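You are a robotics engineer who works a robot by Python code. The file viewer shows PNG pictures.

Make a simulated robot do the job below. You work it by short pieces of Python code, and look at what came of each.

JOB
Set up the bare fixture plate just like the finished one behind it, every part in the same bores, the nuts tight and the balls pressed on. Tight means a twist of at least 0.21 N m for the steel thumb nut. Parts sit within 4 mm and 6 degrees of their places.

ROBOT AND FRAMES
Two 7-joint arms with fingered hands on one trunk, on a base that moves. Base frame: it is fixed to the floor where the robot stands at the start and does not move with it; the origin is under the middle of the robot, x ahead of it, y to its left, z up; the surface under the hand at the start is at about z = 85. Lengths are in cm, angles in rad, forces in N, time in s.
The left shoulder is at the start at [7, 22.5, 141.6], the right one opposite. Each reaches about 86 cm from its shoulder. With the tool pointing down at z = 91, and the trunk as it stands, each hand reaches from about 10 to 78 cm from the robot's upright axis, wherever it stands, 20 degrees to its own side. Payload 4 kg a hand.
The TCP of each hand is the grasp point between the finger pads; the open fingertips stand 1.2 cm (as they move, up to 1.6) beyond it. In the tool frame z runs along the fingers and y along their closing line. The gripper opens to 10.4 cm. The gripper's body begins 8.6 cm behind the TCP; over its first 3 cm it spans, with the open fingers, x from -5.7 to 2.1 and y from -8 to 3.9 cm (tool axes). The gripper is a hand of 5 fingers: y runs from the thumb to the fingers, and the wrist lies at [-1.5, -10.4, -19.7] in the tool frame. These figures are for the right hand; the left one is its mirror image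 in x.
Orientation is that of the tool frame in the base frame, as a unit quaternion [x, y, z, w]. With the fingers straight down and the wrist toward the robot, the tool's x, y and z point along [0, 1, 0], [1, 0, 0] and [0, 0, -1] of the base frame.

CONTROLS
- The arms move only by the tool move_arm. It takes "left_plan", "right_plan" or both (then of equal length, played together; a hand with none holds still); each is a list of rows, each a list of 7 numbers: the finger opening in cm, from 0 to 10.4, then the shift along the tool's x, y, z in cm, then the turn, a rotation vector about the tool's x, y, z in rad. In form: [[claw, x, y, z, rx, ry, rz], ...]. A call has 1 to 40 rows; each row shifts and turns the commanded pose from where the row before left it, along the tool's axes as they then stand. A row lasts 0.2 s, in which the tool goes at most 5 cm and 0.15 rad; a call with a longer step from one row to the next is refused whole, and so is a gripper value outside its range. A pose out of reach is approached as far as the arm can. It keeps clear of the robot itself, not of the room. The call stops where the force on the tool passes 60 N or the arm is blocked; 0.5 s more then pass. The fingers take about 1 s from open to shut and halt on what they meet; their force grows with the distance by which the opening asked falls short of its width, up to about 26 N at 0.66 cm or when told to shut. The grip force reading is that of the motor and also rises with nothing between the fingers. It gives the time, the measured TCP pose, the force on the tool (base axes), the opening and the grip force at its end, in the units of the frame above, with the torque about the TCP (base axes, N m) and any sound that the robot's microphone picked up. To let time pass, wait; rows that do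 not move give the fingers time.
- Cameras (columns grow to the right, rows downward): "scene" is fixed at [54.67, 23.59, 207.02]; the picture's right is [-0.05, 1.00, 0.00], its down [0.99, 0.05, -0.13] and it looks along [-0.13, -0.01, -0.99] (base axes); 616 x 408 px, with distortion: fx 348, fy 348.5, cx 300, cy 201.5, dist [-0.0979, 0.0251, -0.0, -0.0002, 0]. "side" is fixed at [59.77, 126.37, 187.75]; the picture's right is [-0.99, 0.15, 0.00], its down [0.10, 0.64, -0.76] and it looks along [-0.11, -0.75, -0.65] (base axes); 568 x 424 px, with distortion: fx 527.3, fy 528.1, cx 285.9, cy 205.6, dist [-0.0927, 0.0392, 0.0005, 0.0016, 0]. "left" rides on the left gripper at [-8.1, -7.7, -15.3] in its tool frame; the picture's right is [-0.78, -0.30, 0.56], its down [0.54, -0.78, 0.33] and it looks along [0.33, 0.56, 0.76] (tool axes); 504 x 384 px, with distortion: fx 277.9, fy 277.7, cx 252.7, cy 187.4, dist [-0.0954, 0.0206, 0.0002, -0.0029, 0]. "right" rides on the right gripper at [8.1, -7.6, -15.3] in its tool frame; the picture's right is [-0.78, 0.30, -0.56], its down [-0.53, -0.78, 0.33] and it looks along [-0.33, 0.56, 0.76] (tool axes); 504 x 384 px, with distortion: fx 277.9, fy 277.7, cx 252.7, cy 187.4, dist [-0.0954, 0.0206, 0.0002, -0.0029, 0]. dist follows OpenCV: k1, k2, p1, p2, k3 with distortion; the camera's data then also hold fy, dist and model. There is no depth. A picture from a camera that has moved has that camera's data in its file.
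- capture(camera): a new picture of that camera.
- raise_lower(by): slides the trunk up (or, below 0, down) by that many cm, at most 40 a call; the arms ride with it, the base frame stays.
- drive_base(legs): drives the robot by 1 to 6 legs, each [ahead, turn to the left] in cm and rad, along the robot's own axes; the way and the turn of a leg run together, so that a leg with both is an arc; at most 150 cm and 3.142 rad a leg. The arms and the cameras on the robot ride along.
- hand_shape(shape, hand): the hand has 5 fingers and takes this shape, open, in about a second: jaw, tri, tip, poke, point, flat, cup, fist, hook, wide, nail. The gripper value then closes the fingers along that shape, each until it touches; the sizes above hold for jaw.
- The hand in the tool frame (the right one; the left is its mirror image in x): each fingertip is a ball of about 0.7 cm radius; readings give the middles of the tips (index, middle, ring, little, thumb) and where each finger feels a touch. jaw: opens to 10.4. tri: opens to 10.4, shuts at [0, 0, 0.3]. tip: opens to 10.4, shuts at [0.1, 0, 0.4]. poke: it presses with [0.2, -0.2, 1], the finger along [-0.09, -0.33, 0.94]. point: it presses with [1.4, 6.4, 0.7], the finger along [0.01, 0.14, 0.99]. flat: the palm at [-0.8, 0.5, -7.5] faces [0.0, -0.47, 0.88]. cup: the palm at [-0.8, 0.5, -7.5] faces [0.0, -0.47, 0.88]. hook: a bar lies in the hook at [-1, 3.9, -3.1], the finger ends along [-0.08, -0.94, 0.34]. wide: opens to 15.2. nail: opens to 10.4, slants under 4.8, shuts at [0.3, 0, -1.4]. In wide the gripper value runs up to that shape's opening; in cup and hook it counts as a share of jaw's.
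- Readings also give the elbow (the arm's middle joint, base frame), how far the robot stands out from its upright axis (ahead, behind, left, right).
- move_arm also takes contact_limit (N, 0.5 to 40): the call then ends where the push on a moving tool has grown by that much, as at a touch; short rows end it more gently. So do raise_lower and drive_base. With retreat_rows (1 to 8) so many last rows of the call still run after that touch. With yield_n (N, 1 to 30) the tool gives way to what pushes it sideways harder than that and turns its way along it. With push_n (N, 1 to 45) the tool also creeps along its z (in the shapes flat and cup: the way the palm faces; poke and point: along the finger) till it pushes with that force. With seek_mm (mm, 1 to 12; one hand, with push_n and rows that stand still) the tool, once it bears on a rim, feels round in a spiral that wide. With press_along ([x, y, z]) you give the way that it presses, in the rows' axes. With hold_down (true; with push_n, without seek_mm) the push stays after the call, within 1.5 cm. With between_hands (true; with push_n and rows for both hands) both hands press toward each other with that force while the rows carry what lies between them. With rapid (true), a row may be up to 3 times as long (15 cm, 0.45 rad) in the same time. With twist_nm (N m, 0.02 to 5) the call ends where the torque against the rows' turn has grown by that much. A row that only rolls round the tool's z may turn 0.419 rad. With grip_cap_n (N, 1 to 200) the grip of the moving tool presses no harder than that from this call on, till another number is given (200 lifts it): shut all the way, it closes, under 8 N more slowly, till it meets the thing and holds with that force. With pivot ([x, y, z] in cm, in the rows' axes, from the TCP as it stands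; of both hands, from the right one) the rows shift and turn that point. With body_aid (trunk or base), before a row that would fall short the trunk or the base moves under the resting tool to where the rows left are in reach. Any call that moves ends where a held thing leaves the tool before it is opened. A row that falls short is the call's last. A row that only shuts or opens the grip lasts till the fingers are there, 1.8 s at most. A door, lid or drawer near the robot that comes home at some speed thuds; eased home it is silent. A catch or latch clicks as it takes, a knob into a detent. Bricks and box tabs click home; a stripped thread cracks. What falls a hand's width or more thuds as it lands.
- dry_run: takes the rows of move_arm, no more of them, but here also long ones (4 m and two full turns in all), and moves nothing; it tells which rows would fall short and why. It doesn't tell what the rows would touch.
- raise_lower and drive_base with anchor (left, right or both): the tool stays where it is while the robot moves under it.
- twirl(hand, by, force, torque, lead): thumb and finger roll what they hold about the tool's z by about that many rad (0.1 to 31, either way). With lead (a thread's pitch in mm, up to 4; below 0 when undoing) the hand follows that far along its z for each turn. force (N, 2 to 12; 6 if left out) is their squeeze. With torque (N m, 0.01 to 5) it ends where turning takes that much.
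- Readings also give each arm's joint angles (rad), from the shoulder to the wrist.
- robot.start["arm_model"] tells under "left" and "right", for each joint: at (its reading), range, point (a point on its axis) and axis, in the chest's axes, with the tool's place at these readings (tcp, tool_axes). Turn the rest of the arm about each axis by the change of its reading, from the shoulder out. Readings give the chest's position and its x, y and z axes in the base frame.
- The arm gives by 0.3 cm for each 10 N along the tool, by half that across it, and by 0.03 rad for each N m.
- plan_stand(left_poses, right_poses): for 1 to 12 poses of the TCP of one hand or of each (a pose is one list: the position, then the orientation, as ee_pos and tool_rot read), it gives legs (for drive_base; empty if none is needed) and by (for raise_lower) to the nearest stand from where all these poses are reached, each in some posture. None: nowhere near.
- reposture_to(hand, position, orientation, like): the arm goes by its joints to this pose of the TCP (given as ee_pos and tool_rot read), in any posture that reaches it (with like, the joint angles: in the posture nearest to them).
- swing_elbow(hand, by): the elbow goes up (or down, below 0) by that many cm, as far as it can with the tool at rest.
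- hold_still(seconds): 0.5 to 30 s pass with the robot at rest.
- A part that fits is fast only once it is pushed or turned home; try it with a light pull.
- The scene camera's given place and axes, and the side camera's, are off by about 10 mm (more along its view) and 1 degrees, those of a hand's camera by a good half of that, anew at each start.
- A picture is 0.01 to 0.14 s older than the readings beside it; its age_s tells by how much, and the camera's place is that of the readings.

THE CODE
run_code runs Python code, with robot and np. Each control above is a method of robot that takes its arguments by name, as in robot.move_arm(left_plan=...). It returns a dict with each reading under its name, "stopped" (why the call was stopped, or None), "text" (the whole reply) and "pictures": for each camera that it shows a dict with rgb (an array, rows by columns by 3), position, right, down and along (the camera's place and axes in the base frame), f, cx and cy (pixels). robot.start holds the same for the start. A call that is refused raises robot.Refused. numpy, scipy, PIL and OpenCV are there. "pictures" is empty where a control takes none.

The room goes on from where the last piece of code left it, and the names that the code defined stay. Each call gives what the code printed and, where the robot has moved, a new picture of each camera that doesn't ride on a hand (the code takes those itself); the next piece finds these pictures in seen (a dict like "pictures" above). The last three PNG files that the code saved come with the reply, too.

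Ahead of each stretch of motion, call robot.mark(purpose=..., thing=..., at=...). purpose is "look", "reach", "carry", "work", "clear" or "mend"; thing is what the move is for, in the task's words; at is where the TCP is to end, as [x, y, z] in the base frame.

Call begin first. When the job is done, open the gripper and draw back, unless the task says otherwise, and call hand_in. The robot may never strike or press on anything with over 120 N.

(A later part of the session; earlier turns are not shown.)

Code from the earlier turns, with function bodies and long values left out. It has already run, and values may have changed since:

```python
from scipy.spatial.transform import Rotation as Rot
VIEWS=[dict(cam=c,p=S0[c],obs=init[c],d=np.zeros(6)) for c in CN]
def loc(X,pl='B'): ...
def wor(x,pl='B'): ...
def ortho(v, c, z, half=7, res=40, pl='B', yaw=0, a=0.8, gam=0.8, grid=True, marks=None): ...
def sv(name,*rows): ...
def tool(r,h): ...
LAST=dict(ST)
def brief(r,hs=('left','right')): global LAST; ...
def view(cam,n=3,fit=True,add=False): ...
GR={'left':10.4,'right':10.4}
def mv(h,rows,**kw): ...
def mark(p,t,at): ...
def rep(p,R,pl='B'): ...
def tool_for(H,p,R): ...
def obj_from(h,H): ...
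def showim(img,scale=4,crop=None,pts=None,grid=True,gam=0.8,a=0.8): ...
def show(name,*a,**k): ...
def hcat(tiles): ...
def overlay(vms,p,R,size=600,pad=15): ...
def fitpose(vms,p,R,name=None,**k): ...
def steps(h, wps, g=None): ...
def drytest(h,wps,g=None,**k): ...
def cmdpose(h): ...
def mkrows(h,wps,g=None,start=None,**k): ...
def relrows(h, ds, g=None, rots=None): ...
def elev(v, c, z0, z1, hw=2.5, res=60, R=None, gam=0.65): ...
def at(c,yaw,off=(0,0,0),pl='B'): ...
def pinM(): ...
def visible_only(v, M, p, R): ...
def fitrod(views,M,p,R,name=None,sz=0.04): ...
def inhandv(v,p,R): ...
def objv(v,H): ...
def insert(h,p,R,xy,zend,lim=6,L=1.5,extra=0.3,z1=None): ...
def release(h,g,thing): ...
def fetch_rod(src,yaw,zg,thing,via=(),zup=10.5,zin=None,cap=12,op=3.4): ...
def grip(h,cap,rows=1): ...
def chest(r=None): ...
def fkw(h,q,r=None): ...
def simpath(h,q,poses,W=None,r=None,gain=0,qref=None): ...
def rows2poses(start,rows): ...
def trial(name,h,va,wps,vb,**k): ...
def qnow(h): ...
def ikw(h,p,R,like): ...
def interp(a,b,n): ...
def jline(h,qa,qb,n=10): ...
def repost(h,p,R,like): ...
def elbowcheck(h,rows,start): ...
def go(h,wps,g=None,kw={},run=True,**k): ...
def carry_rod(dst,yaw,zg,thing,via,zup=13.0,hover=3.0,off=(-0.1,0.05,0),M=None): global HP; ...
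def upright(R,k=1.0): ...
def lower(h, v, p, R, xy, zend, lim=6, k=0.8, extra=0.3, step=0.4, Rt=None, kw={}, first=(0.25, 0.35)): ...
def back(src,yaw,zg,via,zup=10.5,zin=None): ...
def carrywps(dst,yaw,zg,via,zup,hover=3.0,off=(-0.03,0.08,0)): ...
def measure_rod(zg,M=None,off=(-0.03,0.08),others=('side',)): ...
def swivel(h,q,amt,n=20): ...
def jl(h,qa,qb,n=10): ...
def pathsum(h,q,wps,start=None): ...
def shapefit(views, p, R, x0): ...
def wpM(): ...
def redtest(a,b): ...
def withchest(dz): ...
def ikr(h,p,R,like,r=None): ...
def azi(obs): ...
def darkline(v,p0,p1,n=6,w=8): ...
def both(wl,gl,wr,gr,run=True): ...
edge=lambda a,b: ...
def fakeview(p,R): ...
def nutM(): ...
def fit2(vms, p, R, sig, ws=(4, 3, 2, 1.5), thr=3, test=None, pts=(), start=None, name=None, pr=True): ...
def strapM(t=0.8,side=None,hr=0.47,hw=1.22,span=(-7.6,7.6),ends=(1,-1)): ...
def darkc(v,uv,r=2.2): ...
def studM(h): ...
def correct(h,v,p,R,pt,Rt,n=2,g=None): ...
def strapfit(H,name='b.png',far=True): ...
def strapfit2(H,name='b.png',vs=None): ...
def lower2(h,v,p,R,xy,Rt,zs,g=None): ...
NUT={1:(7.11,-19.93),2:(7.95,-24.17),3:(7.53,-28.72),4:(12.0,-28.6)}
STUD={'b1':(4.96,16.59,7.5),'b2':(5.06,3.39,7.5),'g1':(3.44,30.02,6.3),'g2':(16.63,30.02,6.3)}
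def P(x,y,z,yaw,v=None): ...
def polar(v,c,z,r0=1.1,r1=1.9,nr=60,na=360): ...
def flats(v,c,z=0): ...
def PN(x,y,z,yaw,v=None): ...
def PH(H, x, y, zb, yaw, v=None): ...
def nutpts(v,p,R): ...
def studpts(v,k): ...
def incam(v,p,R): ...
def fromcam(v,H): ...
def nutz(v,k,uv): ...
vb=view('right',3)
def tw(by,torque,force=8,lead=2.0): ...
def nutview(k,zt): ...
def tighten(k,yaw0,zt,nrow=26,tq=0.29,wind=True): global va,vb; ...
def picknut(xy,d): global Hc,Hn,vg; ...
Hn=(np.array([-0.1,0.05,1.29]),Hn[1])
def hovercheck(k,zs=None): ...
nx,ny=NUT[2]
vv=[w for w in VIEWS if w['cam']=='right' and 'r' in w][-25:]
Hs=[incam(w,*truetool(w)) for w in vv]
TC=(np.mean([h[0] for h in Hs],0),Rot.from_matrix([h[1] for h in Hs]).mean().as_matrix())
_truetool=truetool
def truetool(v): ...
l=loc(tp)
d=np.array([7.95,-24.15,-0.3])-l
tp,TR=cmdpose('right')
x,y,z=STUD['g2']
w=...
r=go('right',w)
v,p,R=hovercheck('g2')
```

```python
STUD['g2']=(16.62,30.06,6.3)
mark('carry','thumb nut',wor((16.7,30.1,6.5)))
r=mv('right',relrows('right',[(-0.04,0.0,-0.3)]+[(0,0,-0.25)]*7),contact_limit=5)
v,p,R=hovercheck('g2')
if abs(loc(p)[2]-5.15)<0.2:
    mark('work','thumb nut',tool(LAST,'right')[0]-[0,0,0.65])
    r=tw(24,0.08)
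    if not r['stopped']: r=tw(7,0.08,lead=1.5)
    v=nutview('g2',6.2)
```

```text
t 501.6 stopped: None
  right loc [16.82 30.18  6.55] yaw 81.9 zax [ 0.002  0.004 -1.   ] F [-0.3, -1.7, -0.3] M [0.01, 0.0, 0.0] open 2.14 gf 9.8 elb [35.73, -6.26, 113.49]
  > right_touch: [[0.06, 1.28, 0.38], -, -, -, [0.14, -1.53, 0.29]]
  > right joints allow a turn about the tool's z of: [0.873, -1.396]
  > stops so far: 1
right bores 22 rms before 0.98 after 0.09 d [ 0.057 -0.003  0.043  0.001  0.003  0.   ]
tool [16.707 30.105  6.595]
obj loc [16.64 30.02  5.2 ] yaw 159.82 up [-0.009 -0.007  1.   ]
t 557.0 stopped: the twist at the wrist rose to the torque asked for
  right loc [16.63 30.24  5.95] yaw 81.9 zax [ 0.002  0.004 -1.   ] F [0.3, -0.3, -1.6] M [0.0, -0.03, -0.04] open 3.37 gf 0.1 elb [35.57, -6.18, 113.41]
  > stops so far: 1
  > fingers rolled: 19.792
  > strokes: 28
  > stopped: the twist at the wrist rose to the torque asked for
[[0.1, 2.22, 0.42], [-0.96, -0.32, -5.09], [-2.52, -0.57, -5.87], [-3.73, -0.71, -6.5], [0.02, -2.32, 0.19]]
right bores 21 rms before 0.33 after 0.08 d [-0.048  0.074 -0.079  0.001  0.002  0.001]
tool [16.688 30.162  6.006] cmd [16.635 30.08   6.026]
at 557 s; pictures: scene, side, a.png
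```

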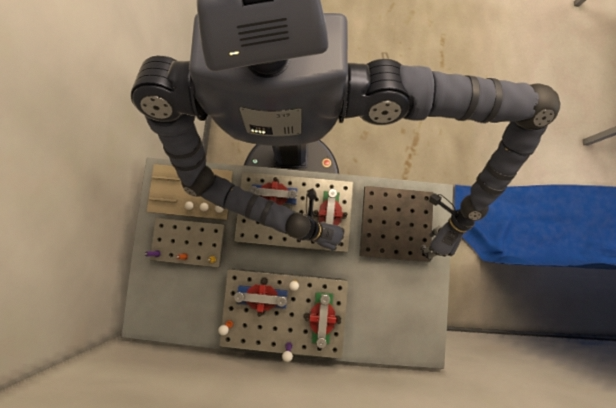

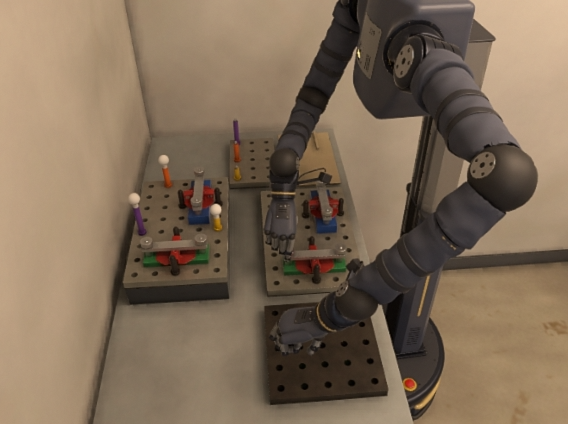

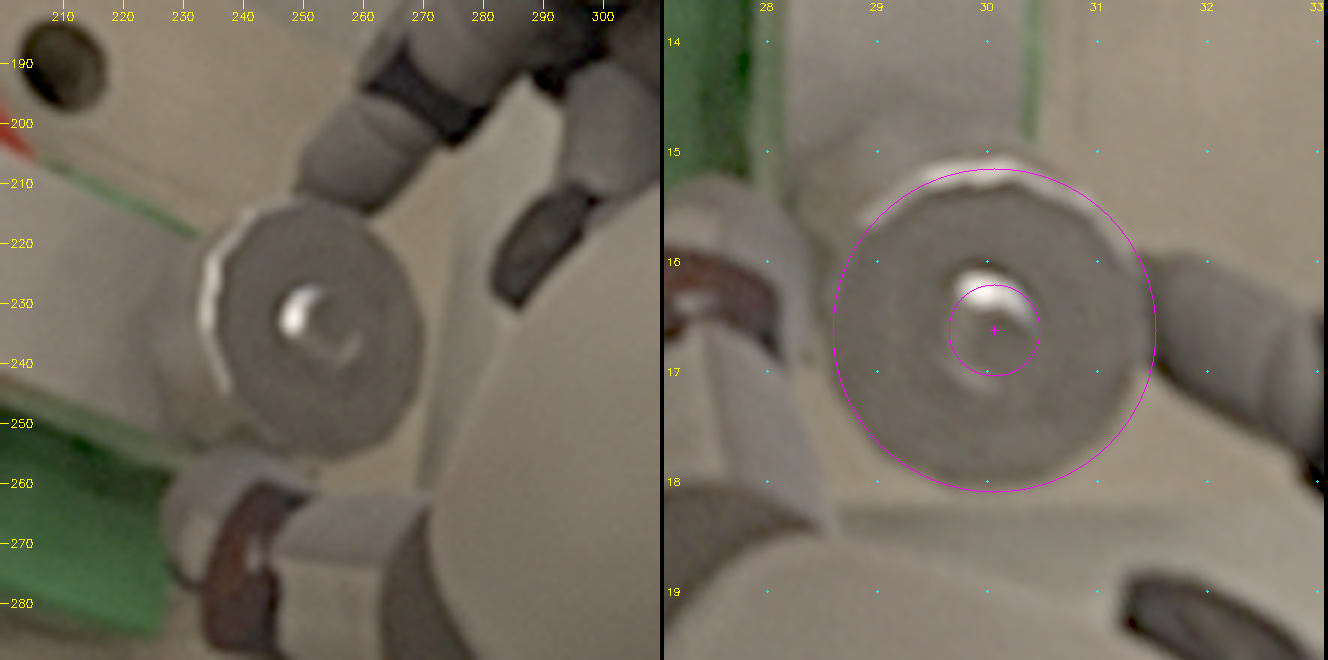

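```python
OFFT=(0.06,0.0,0)
def PT(x,y,z,yaw,v=None):
    a=at((x,y,z),yaw,OFFT); return (a[0],a[1]) if v is None else (a[0],a[1],v)
x,y,z=STUD['g2']=(16.62,30.03,6.3)
mark('reach','thumb nut',wor((x,y,5.8)))
r=go('right',[PT(x,y,7.6,98,1.0)],g=4.2,gspan=(0,0.05))
r=robot.hand_shape(shape='tri',hand='right'); GR['right']=10.4; brief(r,('right',))
r=go('right',[PT(x,y,5.8,98,0.4)],g=4.2,gspan=(0,0.7))
print(r['right_fingertips'])
v=nutview('g2',6.15)
```

```text
sim elbow y min -6.4 max -6.3, z min 113.7, wrist y min 22.4, margin 0.48, end [ 39.  -6. 115.] [ 0.51  0.08 -1.26  1.5   0.8  -1.02 -0.5 ]
t 558.3 stopped: None
  right loc [16.68 30.02  7.57] yaw 98.0 zax [-0.004  0.002 -1.   ] F [0.1, -0.1, -0.3] M [0.04, -0.01, -0.01] open 4.09 gf 0.0 elb [39.57, -6.53, 115.22]
  > right joints allow a turn about the tool's z of: [1.222, -1.222]
  > stops so far: 1
t 559.2 stopped: None
  right loc [16.69 30.03  7.57] yaw 98.0 zax [-0.004  0.002 -1.   ] F [0.5, 0.7, 0.6] M [0.0, 0.01, 0.01] open 9.82 gf 0.0 elb [39.28, -6.39, 115.26]
  > stops so far: 1
  sim elbow y min -6.2 max -6.1, z min 115.1, wrist y min 22.7, margin 0.47, end [ 39.  -6. 115.] [ 0.5   0.07 -1.26  1.45  0.81 -0.97 -0.53]
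t 561.1 stopped: None
  right loc [16.5  30.1   5.87] yaw 98.0 zax [-0.004  0.002 -1.   ] F [-0.5, 0.3, 0.0] M [0.02, 0.0, 0.02] open 4.3 gf 0.1 elb [38.95, -6.06, 115.21]
  > right joints allow a turn about the tool's z of: [1.047, -1.047]
  > stops so far: 1
[[0.94, 2.81, 0.36], [-0.86, 2.78, 0.36], [-2.47, -0.72, -5.49], [-3.59, -0.75, -6.23], [0.06, -2.82, 0.27]]
right bores 20 rms before 0.56 after 0.08 d [-0.     0.062 -0.109  0.     0.002  0.001]
tool [16.635 30.085  5.856] cmd [16.752 29.955  5.788]
at 561 s; pictures: scene, side, a.png
```

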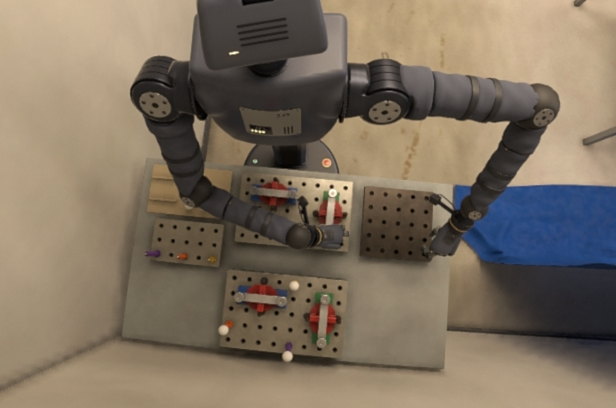

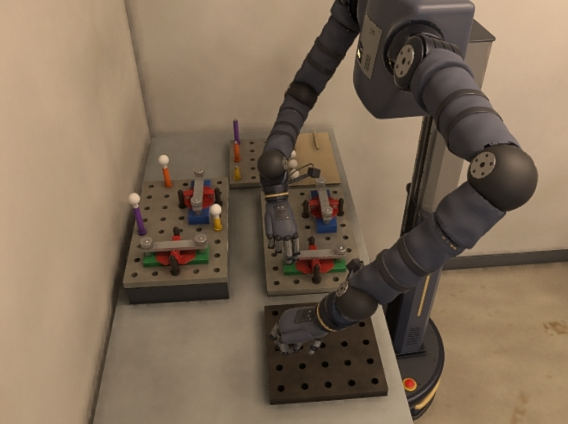

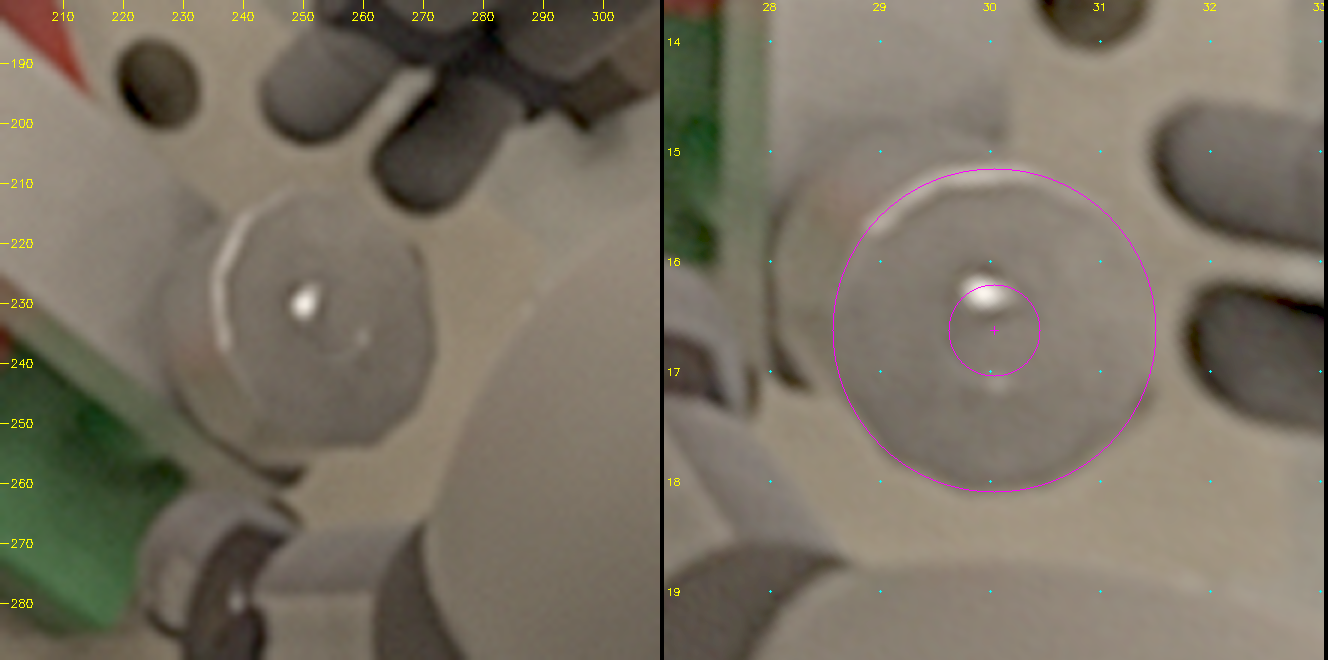

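```python
mark('work','thumb nut',wor((x,y,5.8)))
r=grip('right',24); va=nutview('g2',6.15)
```

```text
t 562.6 stopped: None
  right loc [16.49 30.07  5.83] yaw 98.0 zax [-0.004  0.002 -1.   ] F [-1.2, -1.8, 0.4] M [0.05, 0.02, 0.01] open 2.01 gf 23.7 elb [38.95, -6.06, 115.21]
  > left_mean force: [0.11, 0.26, 0.17]
  > right_mean force: [-0.26, -0.03, 0.19]
  > right_touch: [[0.81, 1.02, 0.4], [-0.81, 1.15, 0.46], -, -, [0.07, -1.47, 0.36]]
  > right joints allow a turn about the tool's z of: [1.047, -1.047]
  > stops so far: 1
[[1.05, 1.5, 0.39], [-0.9, 1.59, 0.37], [-2.41, -0.71, -5.8], [-3.58, -0.79, -6.52], [0.11, -1.86, 0.27]]
right bores 21 rms before 0.57 after 0.09 d [ 0.034 -0.011  0.083 -0.     0.001  0.001]
tool [16.542 30.003  5.793] cmd [16.722 29.989  5.796]
at 563 s; pictures: scene, side, a.png
```

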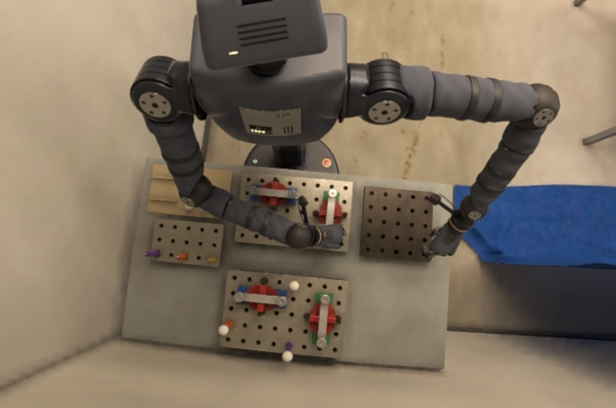

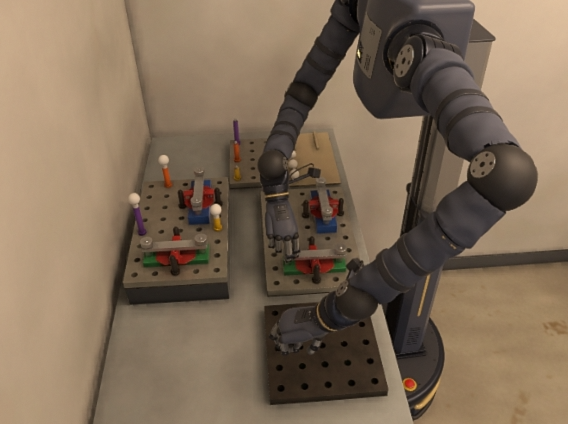

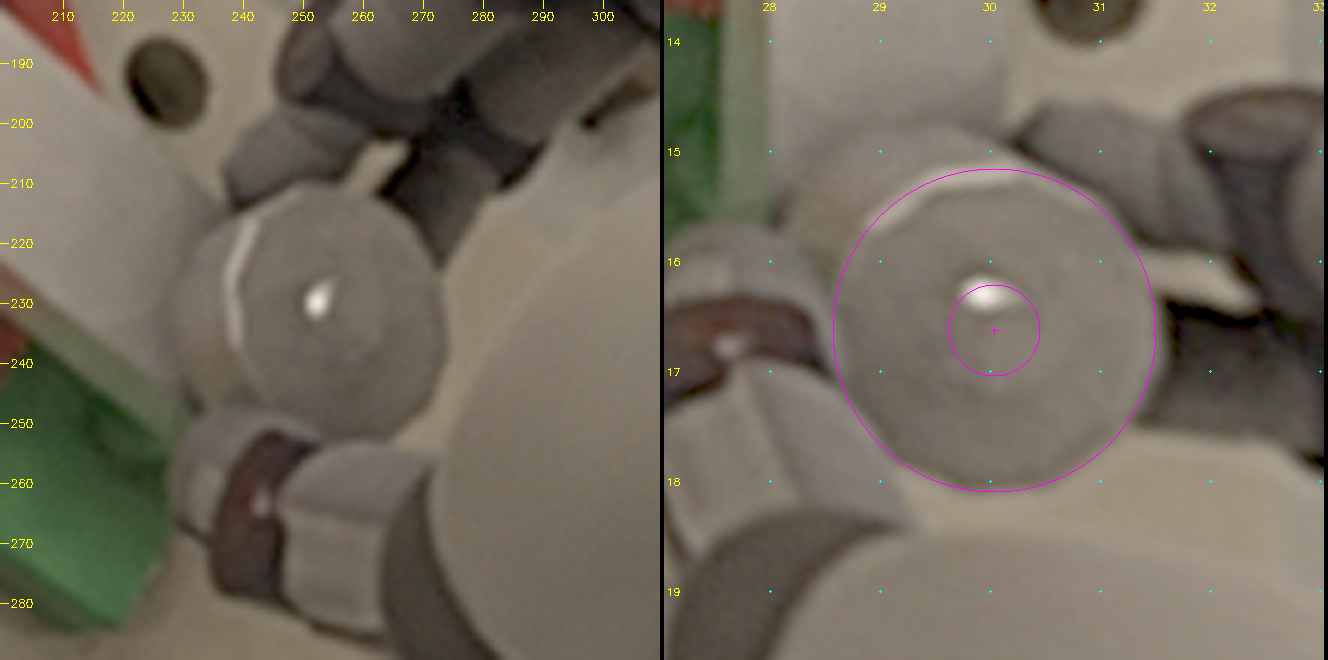

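```python
def turn(k,zt,n=28,tq=0.29,st=0.03):
    global vb
    x,y,z=STUD[k]
    r=mv('right',[[0,0,0,0,0,0,st]]*n,twist_nm=tq); print(r['right_fingertips'])
    vb=view('right',3); tp=truetool(vb)[0]; c=wor((x,y,zt-0.7))
    print('torque about the stud',(np.array(r['right_moment'])+np.cross((tp-c)/100,r['right_ft_force'])).round(3))
    sv('a.png',[ortho(w,(x,y),zt,half=2.6,res=110,gam=0.5,a=1.5,marks=[(x,y,1.48),(x,y,0.42)]) for w in (va,vb)])
    return r
r=turn('g2',6.15)
```

```text
t 569.0 stopped: stopped in row 16 (right hand): the torque grew by the amount asked; the commanded pose is now the measured one
  right loc [16.69 30.01  5.72] yaw 74.1 zax [ 0.004 -0.001 -1.   ] F [0.4, -1.6, 0.4] M [0.0, 0.0, 0.22] open 1.8 gf 24.3 elb [34.19, -6.15, 112.89]
  > right_touch: [[0.68, 1.21, 0.39], [-0.55, 1.3, 0.29], -, -, [0.23, -1.42, 0.3]]
  > right joints allow a turn about the tool's z of: [0.698, -1.571]
  > stops so far: 1
  > stopped in row 16 (right hand): the torque grew by the amount asked; the commanded pose is now the measured one
[[1.05, 1.5, 0.39], [-0.96, 1.62, 0.26], [-2.46, -0.39, -6.59], [-3.67, -0.56, -6.99], [0.24, -1.86, 0.27]]
right bores 17 rms before 0.40 after 0.09 d [ 0.002  0.033 -0.067  0.001  0.001  0.001]
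torque about the stud [0.005 0.001 0.219]
at 569 s; pictures: scene, side, a.png
```

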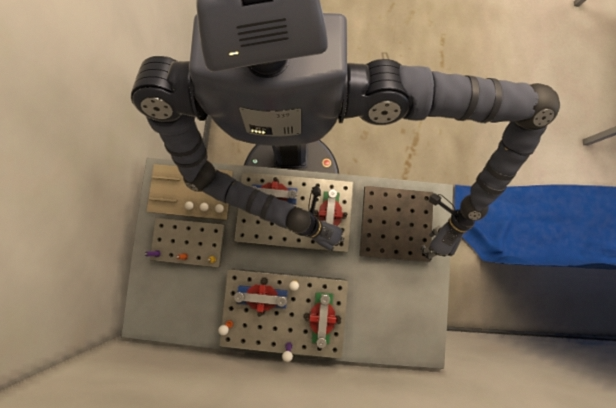

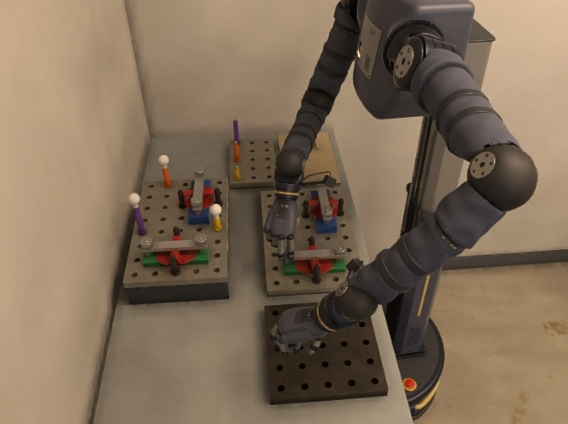

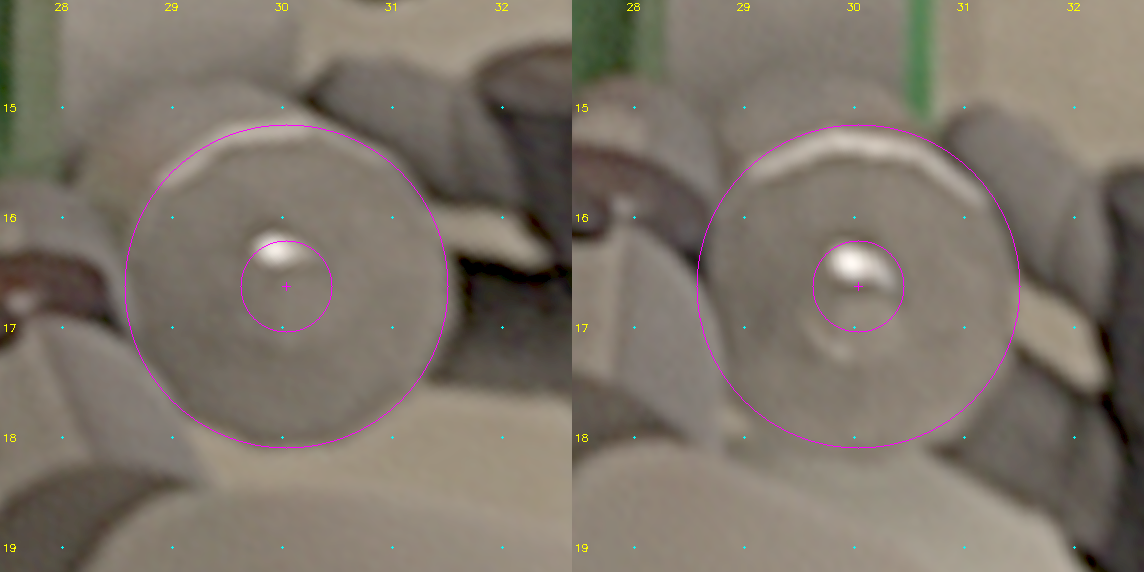

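```python
va=vb
r=turn('g2',6.15,n=8,tq=0.11,st=0.025)
```

```text
t 571.7 stopped: stopped in row 6 (right hand): the torque grew by the amount asked; the commanded pose is now the measured one
  right loc [16.51 30.01  5.85] yaw 67.8 zax [-0.002  0.    -1.   ] F [-1.7, 0.0, -0.8] M [0.02, 0.03, 0.33] open 1.78 gf 24.2 elb [32.17, -5.96, 112.14]
  > right_touch: [[0.61, 1.28, 0.36], [-0.69, 1.39, 0.39], -, -, [-0.03, -1.37, 0.31]]
  > right joints allow a turn about the tool's z of: [0.524, -1.571]
  > stops so far: 1
  > stopped in row 6 (right hand): the torque grew by the amount asked; the commanded pose is now the measured one
[[0.86, 1.46, 0.34], [-0.88, 1.73, 0.2], [-2.46, -0.39, -6.59], [-3.67, -0.56, -6.99], [-0.04, -1.93, 0.3]]
right bores 16 rms before 1.09 after 0.07 d [ 0.081 -0.023  0.018 -0.     0.002  0.001]
torque about the stud [0.02  0.023 0.33 ]
at 572 s; pictures: scene, side, a.png
```

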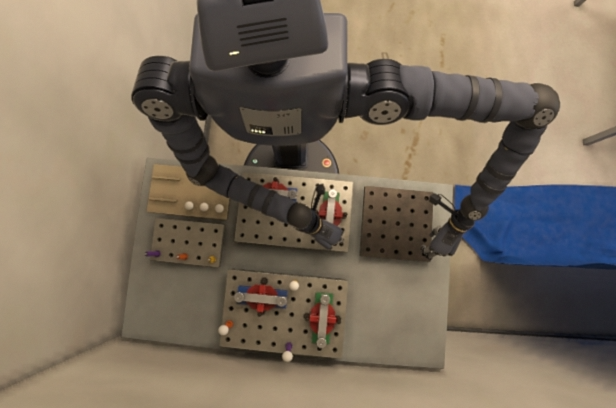

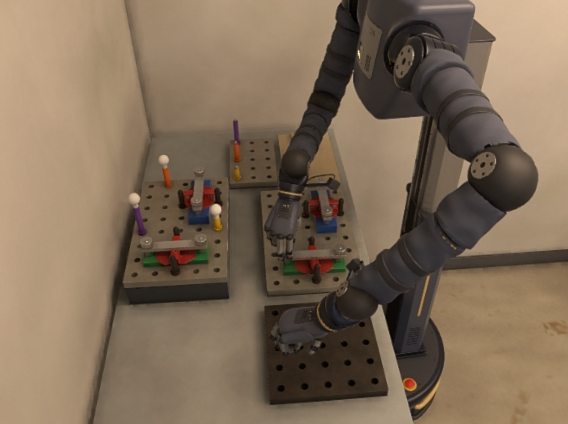

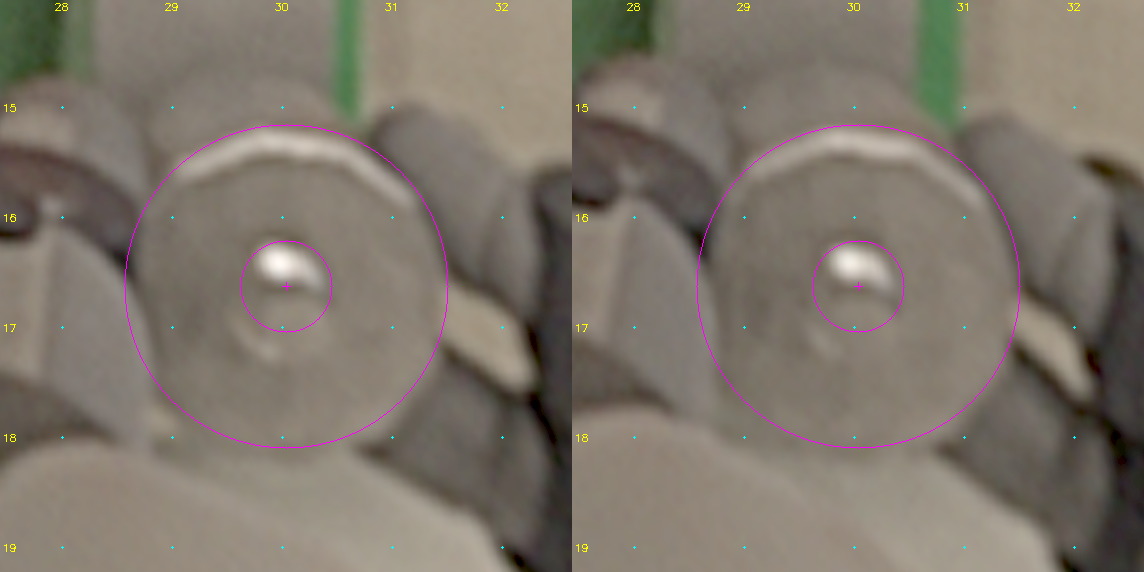

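```python
r=release('right',4.2,'thumb nut')
x,y,z=STUD['g1']=(3.48,30.05,6.3); tp,TR=cmdpose('right')
mark('reach','thumb nut',wor((x,y,5.8)))
r=go('right',[(tp+[0,0,2.6],TR,1.3),PT(x+1.0,y,8.4,92,3),PT(x,y,7.7,94,1.2),PT(x,y,5.8,94,0.8)])
v=nutview('g1',6.15)
```

```text
t 573.2 stopped: None
  right loc [16.61 29.95  5.73] yaw 67.3 zax [ 0.002 -0.    -1.   ] F [-0.5, -1.0, 0.2] M [0.0, 0.01, 0.01] open 4.24 gf 0.2 elb [32.16, -5.74, 112.43]
  > left_mean force: [0.12, 0.15, 0.18]
  > right_mean force: [-0.36, -0.05, 0.04]
  > right joints allow a turn about the tool's z of: [0.524, -1.571]
  > stops so far: 1
  sim elbow y min -7.3 max -5.6, z min 112.0, wrist y min 22.8, margin 0.45, end [ 31.  -7. 112.] [ 0.26  0.11 -1.39  1.72  0.39 -1.02 -0.19]
t 575.9 stopped: None
  right loc [ 3.41 30.09  5.75] yaw 93.9 zax [-0.002  0.004 -1.   ] F [0.0, 0.1, 0.7] M [-0.01, 0.02, -0.04] open 4.24 gf 0.1 elb [31.37, -7.18, 111.63]
  > right joints allow a turn about the tool's z of: [1.047, -1.396]
  > stops so far: 1
right bores 11 rms before 1.30 after 0.07 d [ 0.09  -0.052 -0.013  0.001  0.003  0.001]
tool [ 3.542 30.185  5.827] cmd [ 3.515 30.056  5.767]
at 576 s; pictures: scene, side, a.png
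```

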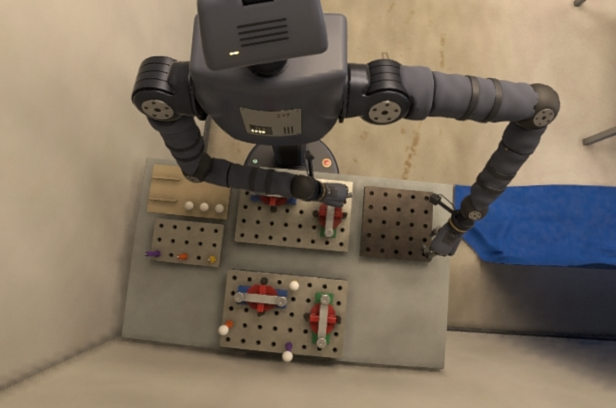

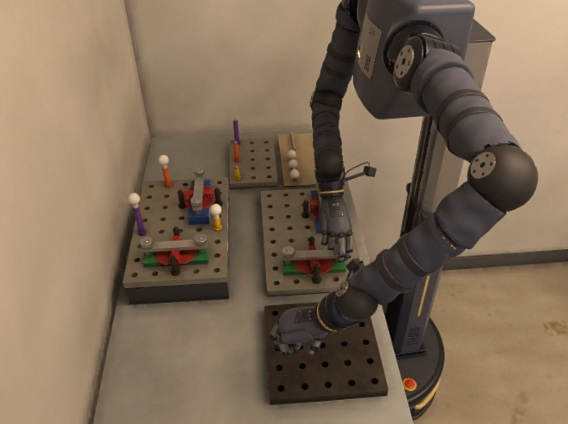

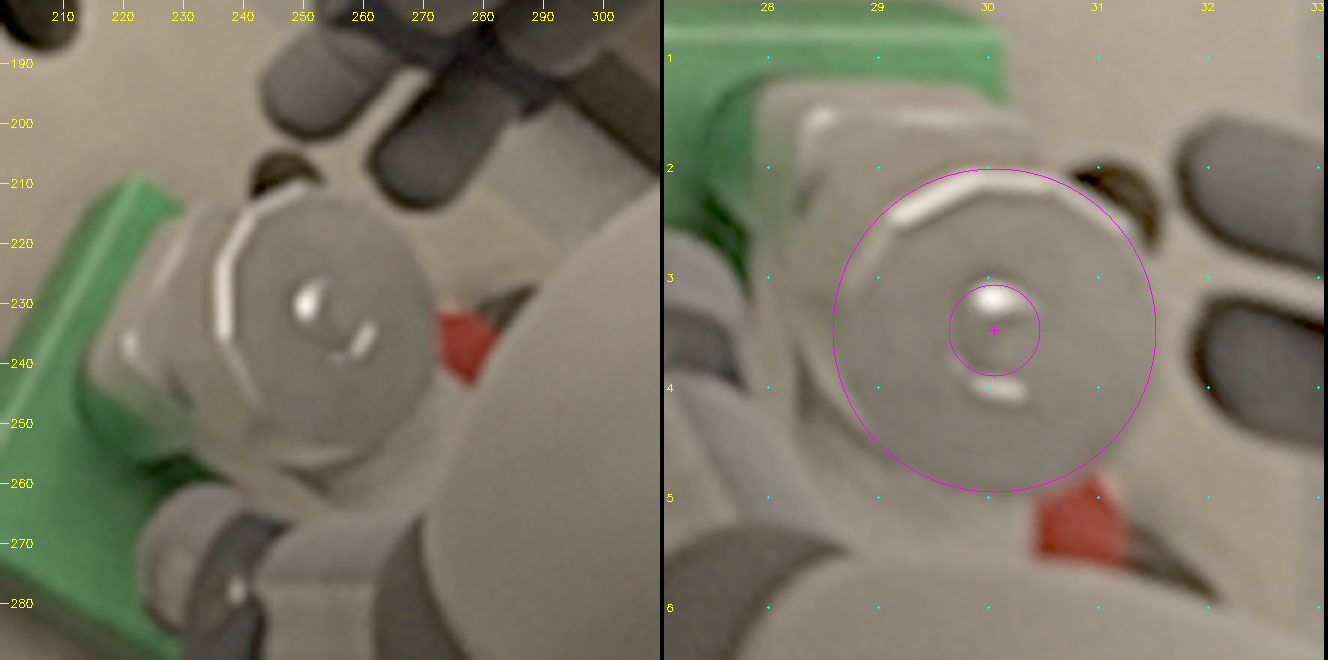

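```python
mark('work','thumb nut',wor((x,y,5.8)))
r=grip('right',24); va=view('right',3)
r=turn('g1',6.15,n=28,tq=0.34)
```

```text
t 577.3 stopped: None
  right loc [ 3.37 30.08  5.72] yaw 93.9 zax [-0.002  0.004 -1.   ] F [-0.9, 0.6, -0.6] M [0.02, 0.0, -0.02] open 2.05 gf 16.8 elb [31.37, -7.18, 111.63]
  > left_mean force: [-0.18, -0.04, 0.15]
  > right_mean force: [-0.26, 0.52, 0.18]
  > right_touch: [[0.78, 1.03, 0.37], [-0.87, 1.14, 0.39], -, -, [-0.17, -1.44, 0.31]]
  > right joints allow a turn about the tool's z of: [1.047, -1.396]
  > stops so far: 1
[[0.89, 1.48, 0.36], [-0.86, 1.64, 0.41], [-2.49, -0.69, -5.68], [-3.56, -0.87, -6.25], [0.1, -2.05, 0.29]]
right bores 10 rms before 1.49 after 0.06 d [ 0.086 -0.066  0.036  0.     0.003  0.001]
t 581.5 stopped: stopped in row 13 (right hand): the torque grew by the amount asked; the commanded pose is now the measured one
  right loc [ 3.24 30.23  5.79] yaw 74.0 zax [-0.003  0.005 -1.   ] F [-2.1, 1.1, 0.7] M [0.08, -0.04, 0.26] open 1.87 gf 23.6 elb [25.04, -6.58, 110.73]
  > right_touch: [[0.61, 1.08, 0.38], [-1.13, 1.44, 0.68], -, -, [-0.09, -1.42, 0.26]]
  > right joints allow a turn about the tool's z of: [0.698, -1.745]
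  > stops so far: 1
  > stopped in row 13 (right hand): the torque grew by the amount asked; the commanded pose is now the measured one
[[0.8, 1.43, 0.47], [-1.0, 1.82, 0.41], [-2.5, -0.49, -6.61], [-3.64, -0.61, -7.06], [0.06, -1.83, 0.18]]
right bores 21 rms before 0.87 after 0.06 d [ 0.073  0.067  0.046 -0.     0.002 -0.001]
torque about the stud [ 0.078 -0.045  0.261]
at 582 s; pictures: scene, side, a.png
```

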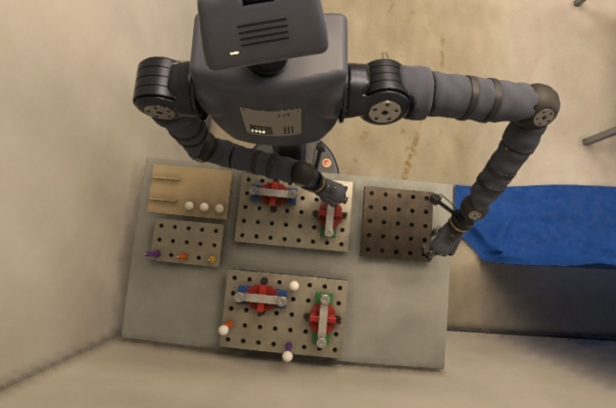

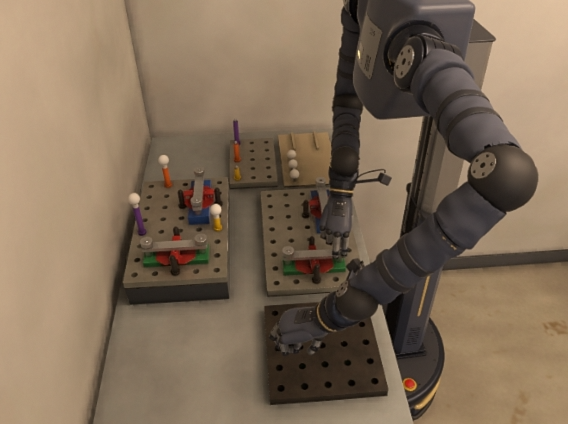

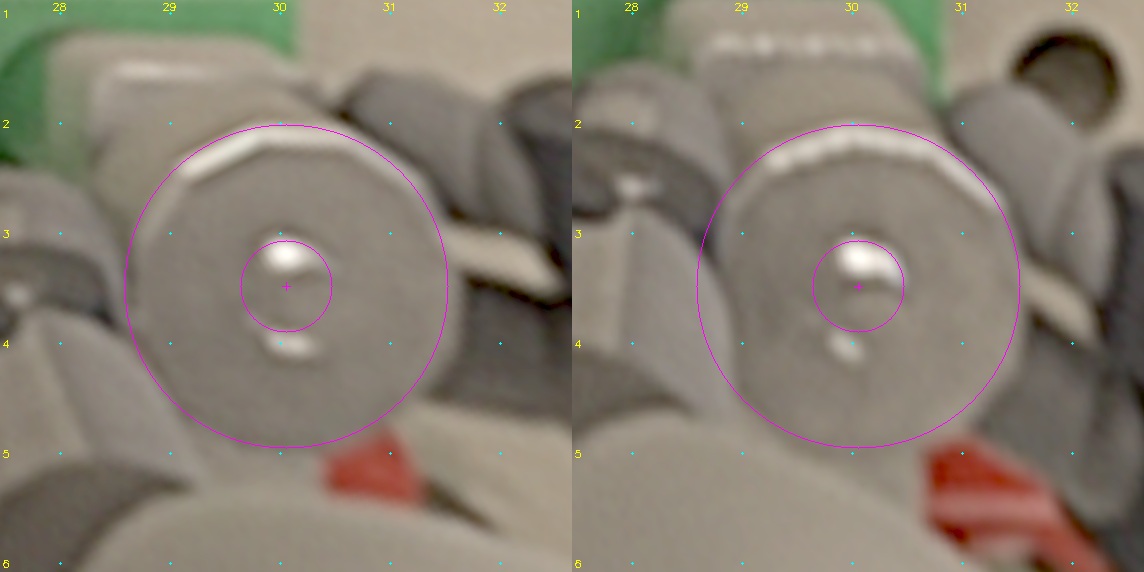

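```python
r=release('right',4.2,'thumb nut')
x,y,z=STUD['b1']=(5.02,16.58,7.5); tp,TR=cmdpose('right')
mark('reach','thumb nut',wor((x,y,7.0)))
r=go('right',[(tp+[0,0,2.6],TR,1.3),PT(3.8,27.5,9.6,68,2.5),PT(x,y+1.0,9.7,38,3),PT(x,y,8.9,35,1.2),PT(x,y,7.02,35,0.8)])
v=nutview('b1',7.35)
```

```text
t 583.0 stopped: None
  right loc [ 3.25 30.14  5.83] yaw 73.4 zax [-0.002  0.    -1.   ] F [-0.2, 0.1, 0.6] M [0.01, 0.01, -0.05] open 4.14 gf 0.1 elb [25.09, -6.8, 110.65]
  > left_mean force: [0.09, 0.01, -0.1]
  > right_mean force: [-0.15, 0.59, -0.13]
  > right joints allow a turn about the tool's z of: [0.698, -1.745]
  > stops so far: 1
  sim elbow y min -14.7 max -6.5, z min 110.9, wrist y min 13.3, margin 0.38, end [ 14. -15. 113.] [-0.3   0.32 -1.09  2.08 -0.49 -1.12  0.63]
t 585.9 stopped: None
  right loc [ 5.1  16.58  7.12] yaw 35.0 zax [-0.001 -0.002 -1.   ] F [-0.1, -0.1, 0.4] M [-0.02, 0.0, 0.0] open 4.21 gf 0.0 elb [13.83, -14.73, 112.76]
  > right joints allow a turn about the tool's z of: [0.873, -4.189]
  > stops so far: 1
right bores 12 rms before 1.10 after 0.10 d [ 0.012  0.125  0.055 -0.001  0.001  0.001]
tool [ 5.082 16.576  7.06 ] cmd [ 5.048 16.546  7.034]
at 586 s; pictures: scene, side, a.png
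```

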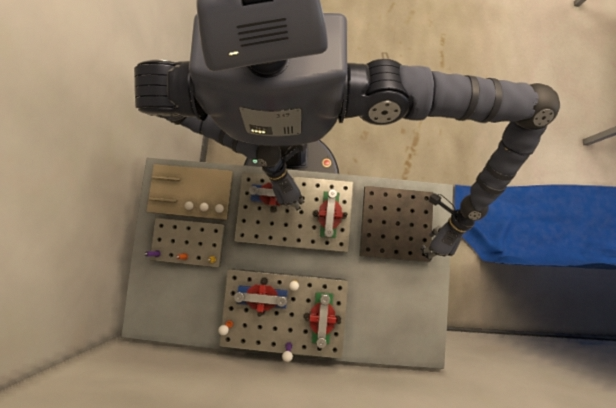

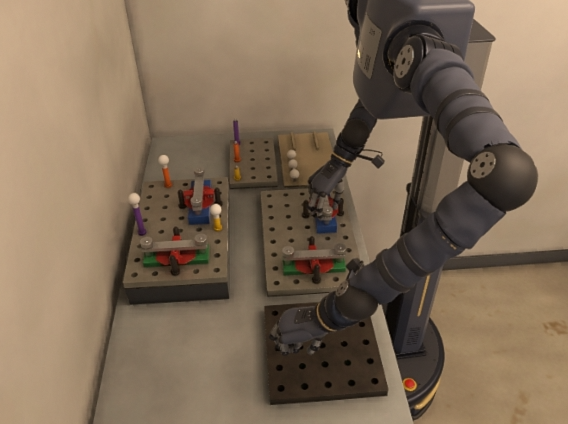

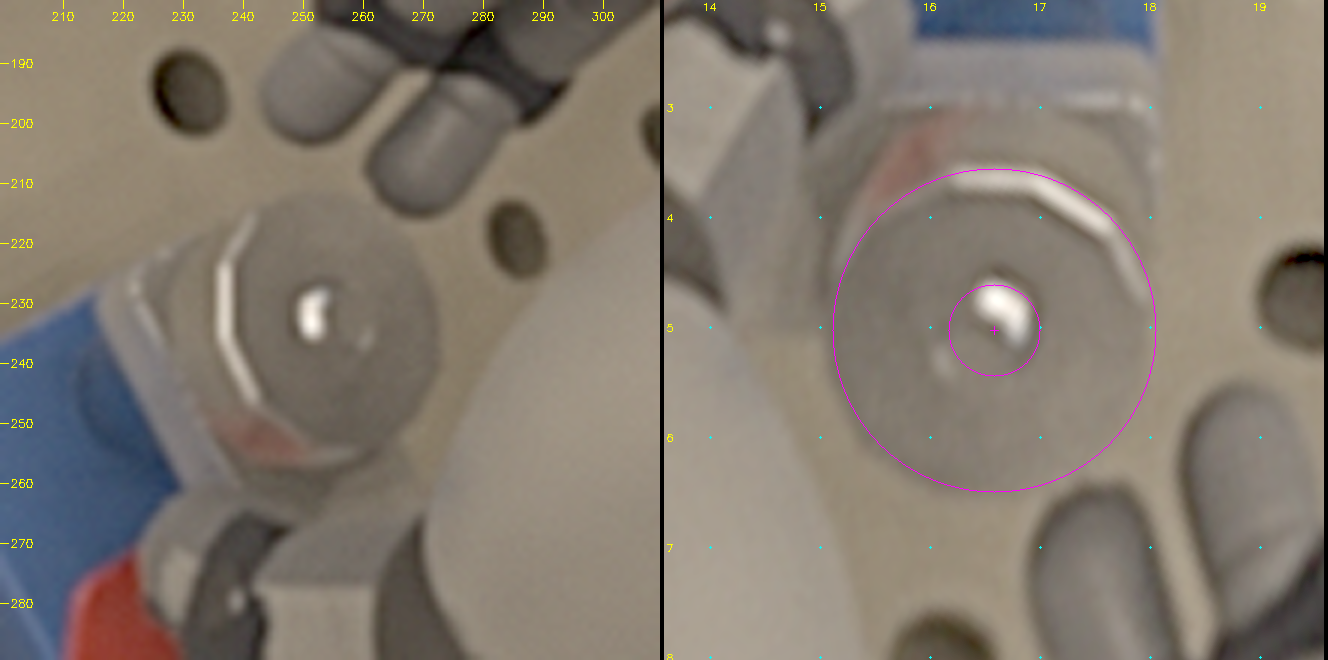

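```python
mark('work','thumb nut',wor((x,y,7.0)))
r=grip('right',24); va=view('right',3)
r=turn('b1',7.35,n=24,tq=0.34)
```

```text
t 587.6 stopped: None
  right loc [ 5.07 16.79  7.12] yaw 35.0 zax [ 0.002 -0.001 -1.   ] F [-0.6, 0.8, 0.0] M [-0.02, -0.02, 0.0] open 1.82 gf 23.5 elb [13.83, -14.73, 112.76]
  > left_mean force: [-0.04, -0.23, -0.08]
  > right_mean force: [-0.03, 0.42, 0.14]
  > right_touch: [[0.78, 1.13, 0.49], [-0.83, 0.99, 0.45], -, -, [-0.04, -1.49, 0.3]]
  > right joints allow a turn about the tool's z of: [0.873, -4.189]
  > stops so far: 1
[[0.92, 1.45, 0.4], [-0.9, 1.56, 0.43], [-2.5, -0.74, -6.04], [-3.55, -0.76, -6.61], [0.08, -1.96, 0.29]]
right bores 12 rms before 0.76 after 0.10 d [-0.024  0.106  0.043  0.     0.     0.001]
t 591.1 stopped: stopped in row 9 (right hand): the torque grew by the amount asked; the commanded pose is now the measured one
  right loc [ 5.1  16.88  7.05] yaw 22.7 zax [-0.001  0.013 -1.   ] F [0.4, 3.2, 0.2] M [0.13, -0.03, 0.27] open 1.69 gf 23.9 elb [10.96, -11.99, 113.52]
  > right_touch: [[0.64, 1.42, 1.06], [-0.67, 1.28, 0.42], -, -, [-0.04, -1.55, 0.2]]
  > right joints allow a turn about the tool's z of: [0.524, -4.363]
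  > stops so far: 1
  > stopped in row 9 (right hand): the torque grew by the amount asked; the commanded pose is now the measured one
[[0.88, 1.3, 0.4], [-0.64, 1.62, 0.36], [-2.54, -0.51, -6.55], [-3.7, -0.6, -7.05], [-0.04, -1.92, 0.13]]
right bores 11 rms before 0.69 after 0.10 d [0.024 0.022 0.043 0.    0.002 0.   ]
torque about the stud [ 0.118 -0.029  0.271]
at 591 s; pictures: scene, side, a.png
```

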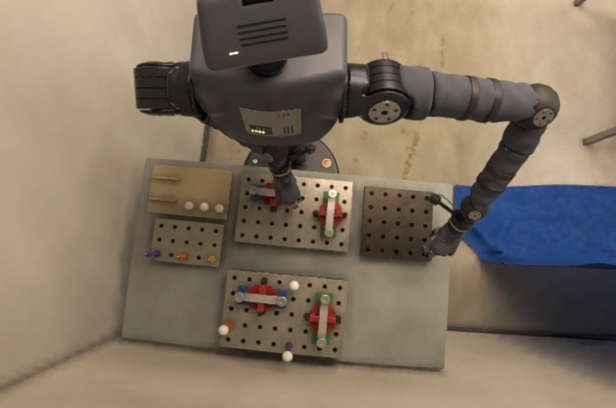

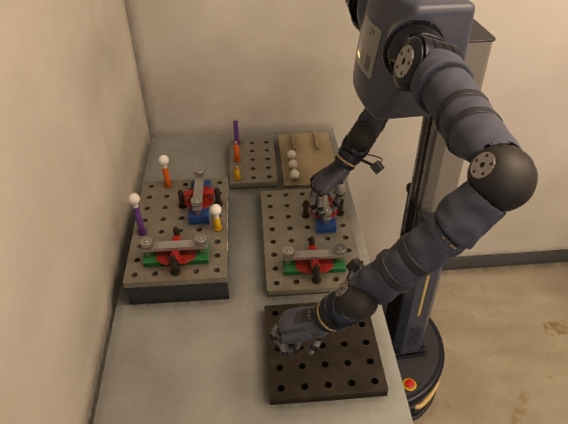

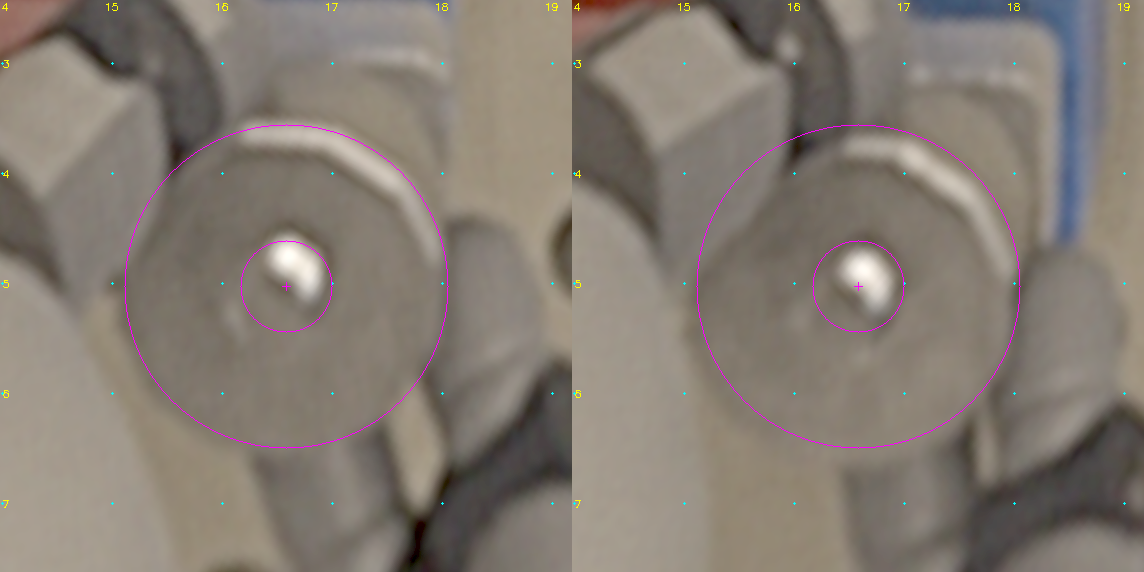

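```python
x,y,z=STUD['b1']=(5.07,16.58,7.5)
mark('work','thumb nut',wor((x,y,7.3)))
r=mv('right',[[3.8,0,0,0,0,0,0]])
r=go('right',[PT(x,y,7.27,25,0.5)])
r=grip('right',24); va=view('right',3); print(loc(truetool(va)[0]))
r=turn('b1',7.35,n=16,tq=0.34)
```

```text
t 592.6 stopped: None
  right loc [ 5.04 16.72  7.02] yaw 22.2 zax [-0.003  0.01  -1.   ] F [-0.5, 0.5, 0.3] M [-0.01, -0.01, 0.0] open 3.74 gf 0.0 elb [10.86, -11.78, 113.11]
  > left_mean force: [0.28, 0.03, -0.06]
  > right_mean force: [-0.19, 0.55, 0.14]
  > right joints allow a turn about the tool's z of: [0.524, -4.363]
  > stops so far: 1
  sim elbow y min -12.4 max -12.4, z min 113.4, wrist y min 14.8, margin 0.46, end [ 12. -12. 113.] [-0.38  0.24 -1.06  2.06 -0.64 -1.16  0.74]
t 593.3 stopped: None
  right loc [ 5.17 16.38  7.37] yaw 25.1 zax [-0.001  0.003 -1.   ] F [-0.4, 0.0, 1.0] M [0.01, 0.02, 0.01] open 3.74 gf 0.1 elb [11.32, -12.66, 113.68]
  > right joints allow a turn about the tool's z of: [0.698, -4.363]
  > stops so far: 1
t 594.8 stopped: None
  right loc [ 5.01 16.48  7.37] yaw 25.1 zax [ 0.001  0.004 -1.   ] F [0.3, 1.0, 0.3] M [0.05, -0.06, 0.02] open 1.89 gf 24.0 elb [11.32, -12.66, 113.68]
  > left_mean force: [0.07, -0.07, -0.01]
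  > right_mean force: [0.65, 0.58, 0.19]
  > right_touch: [[0.66, 1.29, 0.37], [-0.66, 1.43, 0.41], -, -, [0.0, -1.43, 0.22]]
  > right joints allow a turn about the tool's z of: [0.698, -4.363]
  > stops so far: 1
[[0.91, 1.62, 0.47], [-0.96, 1.65, 0.39], [-2.47, -0.73, -6.06], [-3.53, -0.67, -6.59], [0.05, -1.83, 0.2]]
right bores 11 rms before 0.41 after 0.11 d [-0.044 -0.022 -0.004  0.001  0.001  0.002]
[ 5.099 16.472  7.294]
t 599.6 stopped: None
  right loc [ 5.13 16.42  7.31] yaw -2.1 zax [ 0.001 -0.001 -1.   ] F [2.5, -1.6, -0.6] M [0.01, -0.04, 0.21] open 1.78 gf 24.1 elb [7.13, -5.78, 114.54]
  > right_touch: [[0.58, 1.35, 0.33], [-0.63, 1.1, 0.36], -, -, [0.06, -1.53, 0.29]]
  > right joints allow a turn about the tool's z of: [0.175, -4.887]
  > stops so far: 1
[[0.64, 1.75, 0.4], [-0.93, 1.47, 0.44], [-2.46, -0.4, -6.47], [-3.72, -0.61, -7.12], [0.0, -1.89, 0.23]]
right bores 12 rms before 0.65 after 0.11 d [0.065 0.02  0.003 0.001 0.001 0.001]
torque about the stud [ 0.022 -0.023  0.214]
at 600 s; pictures: scene, side, a.png
```

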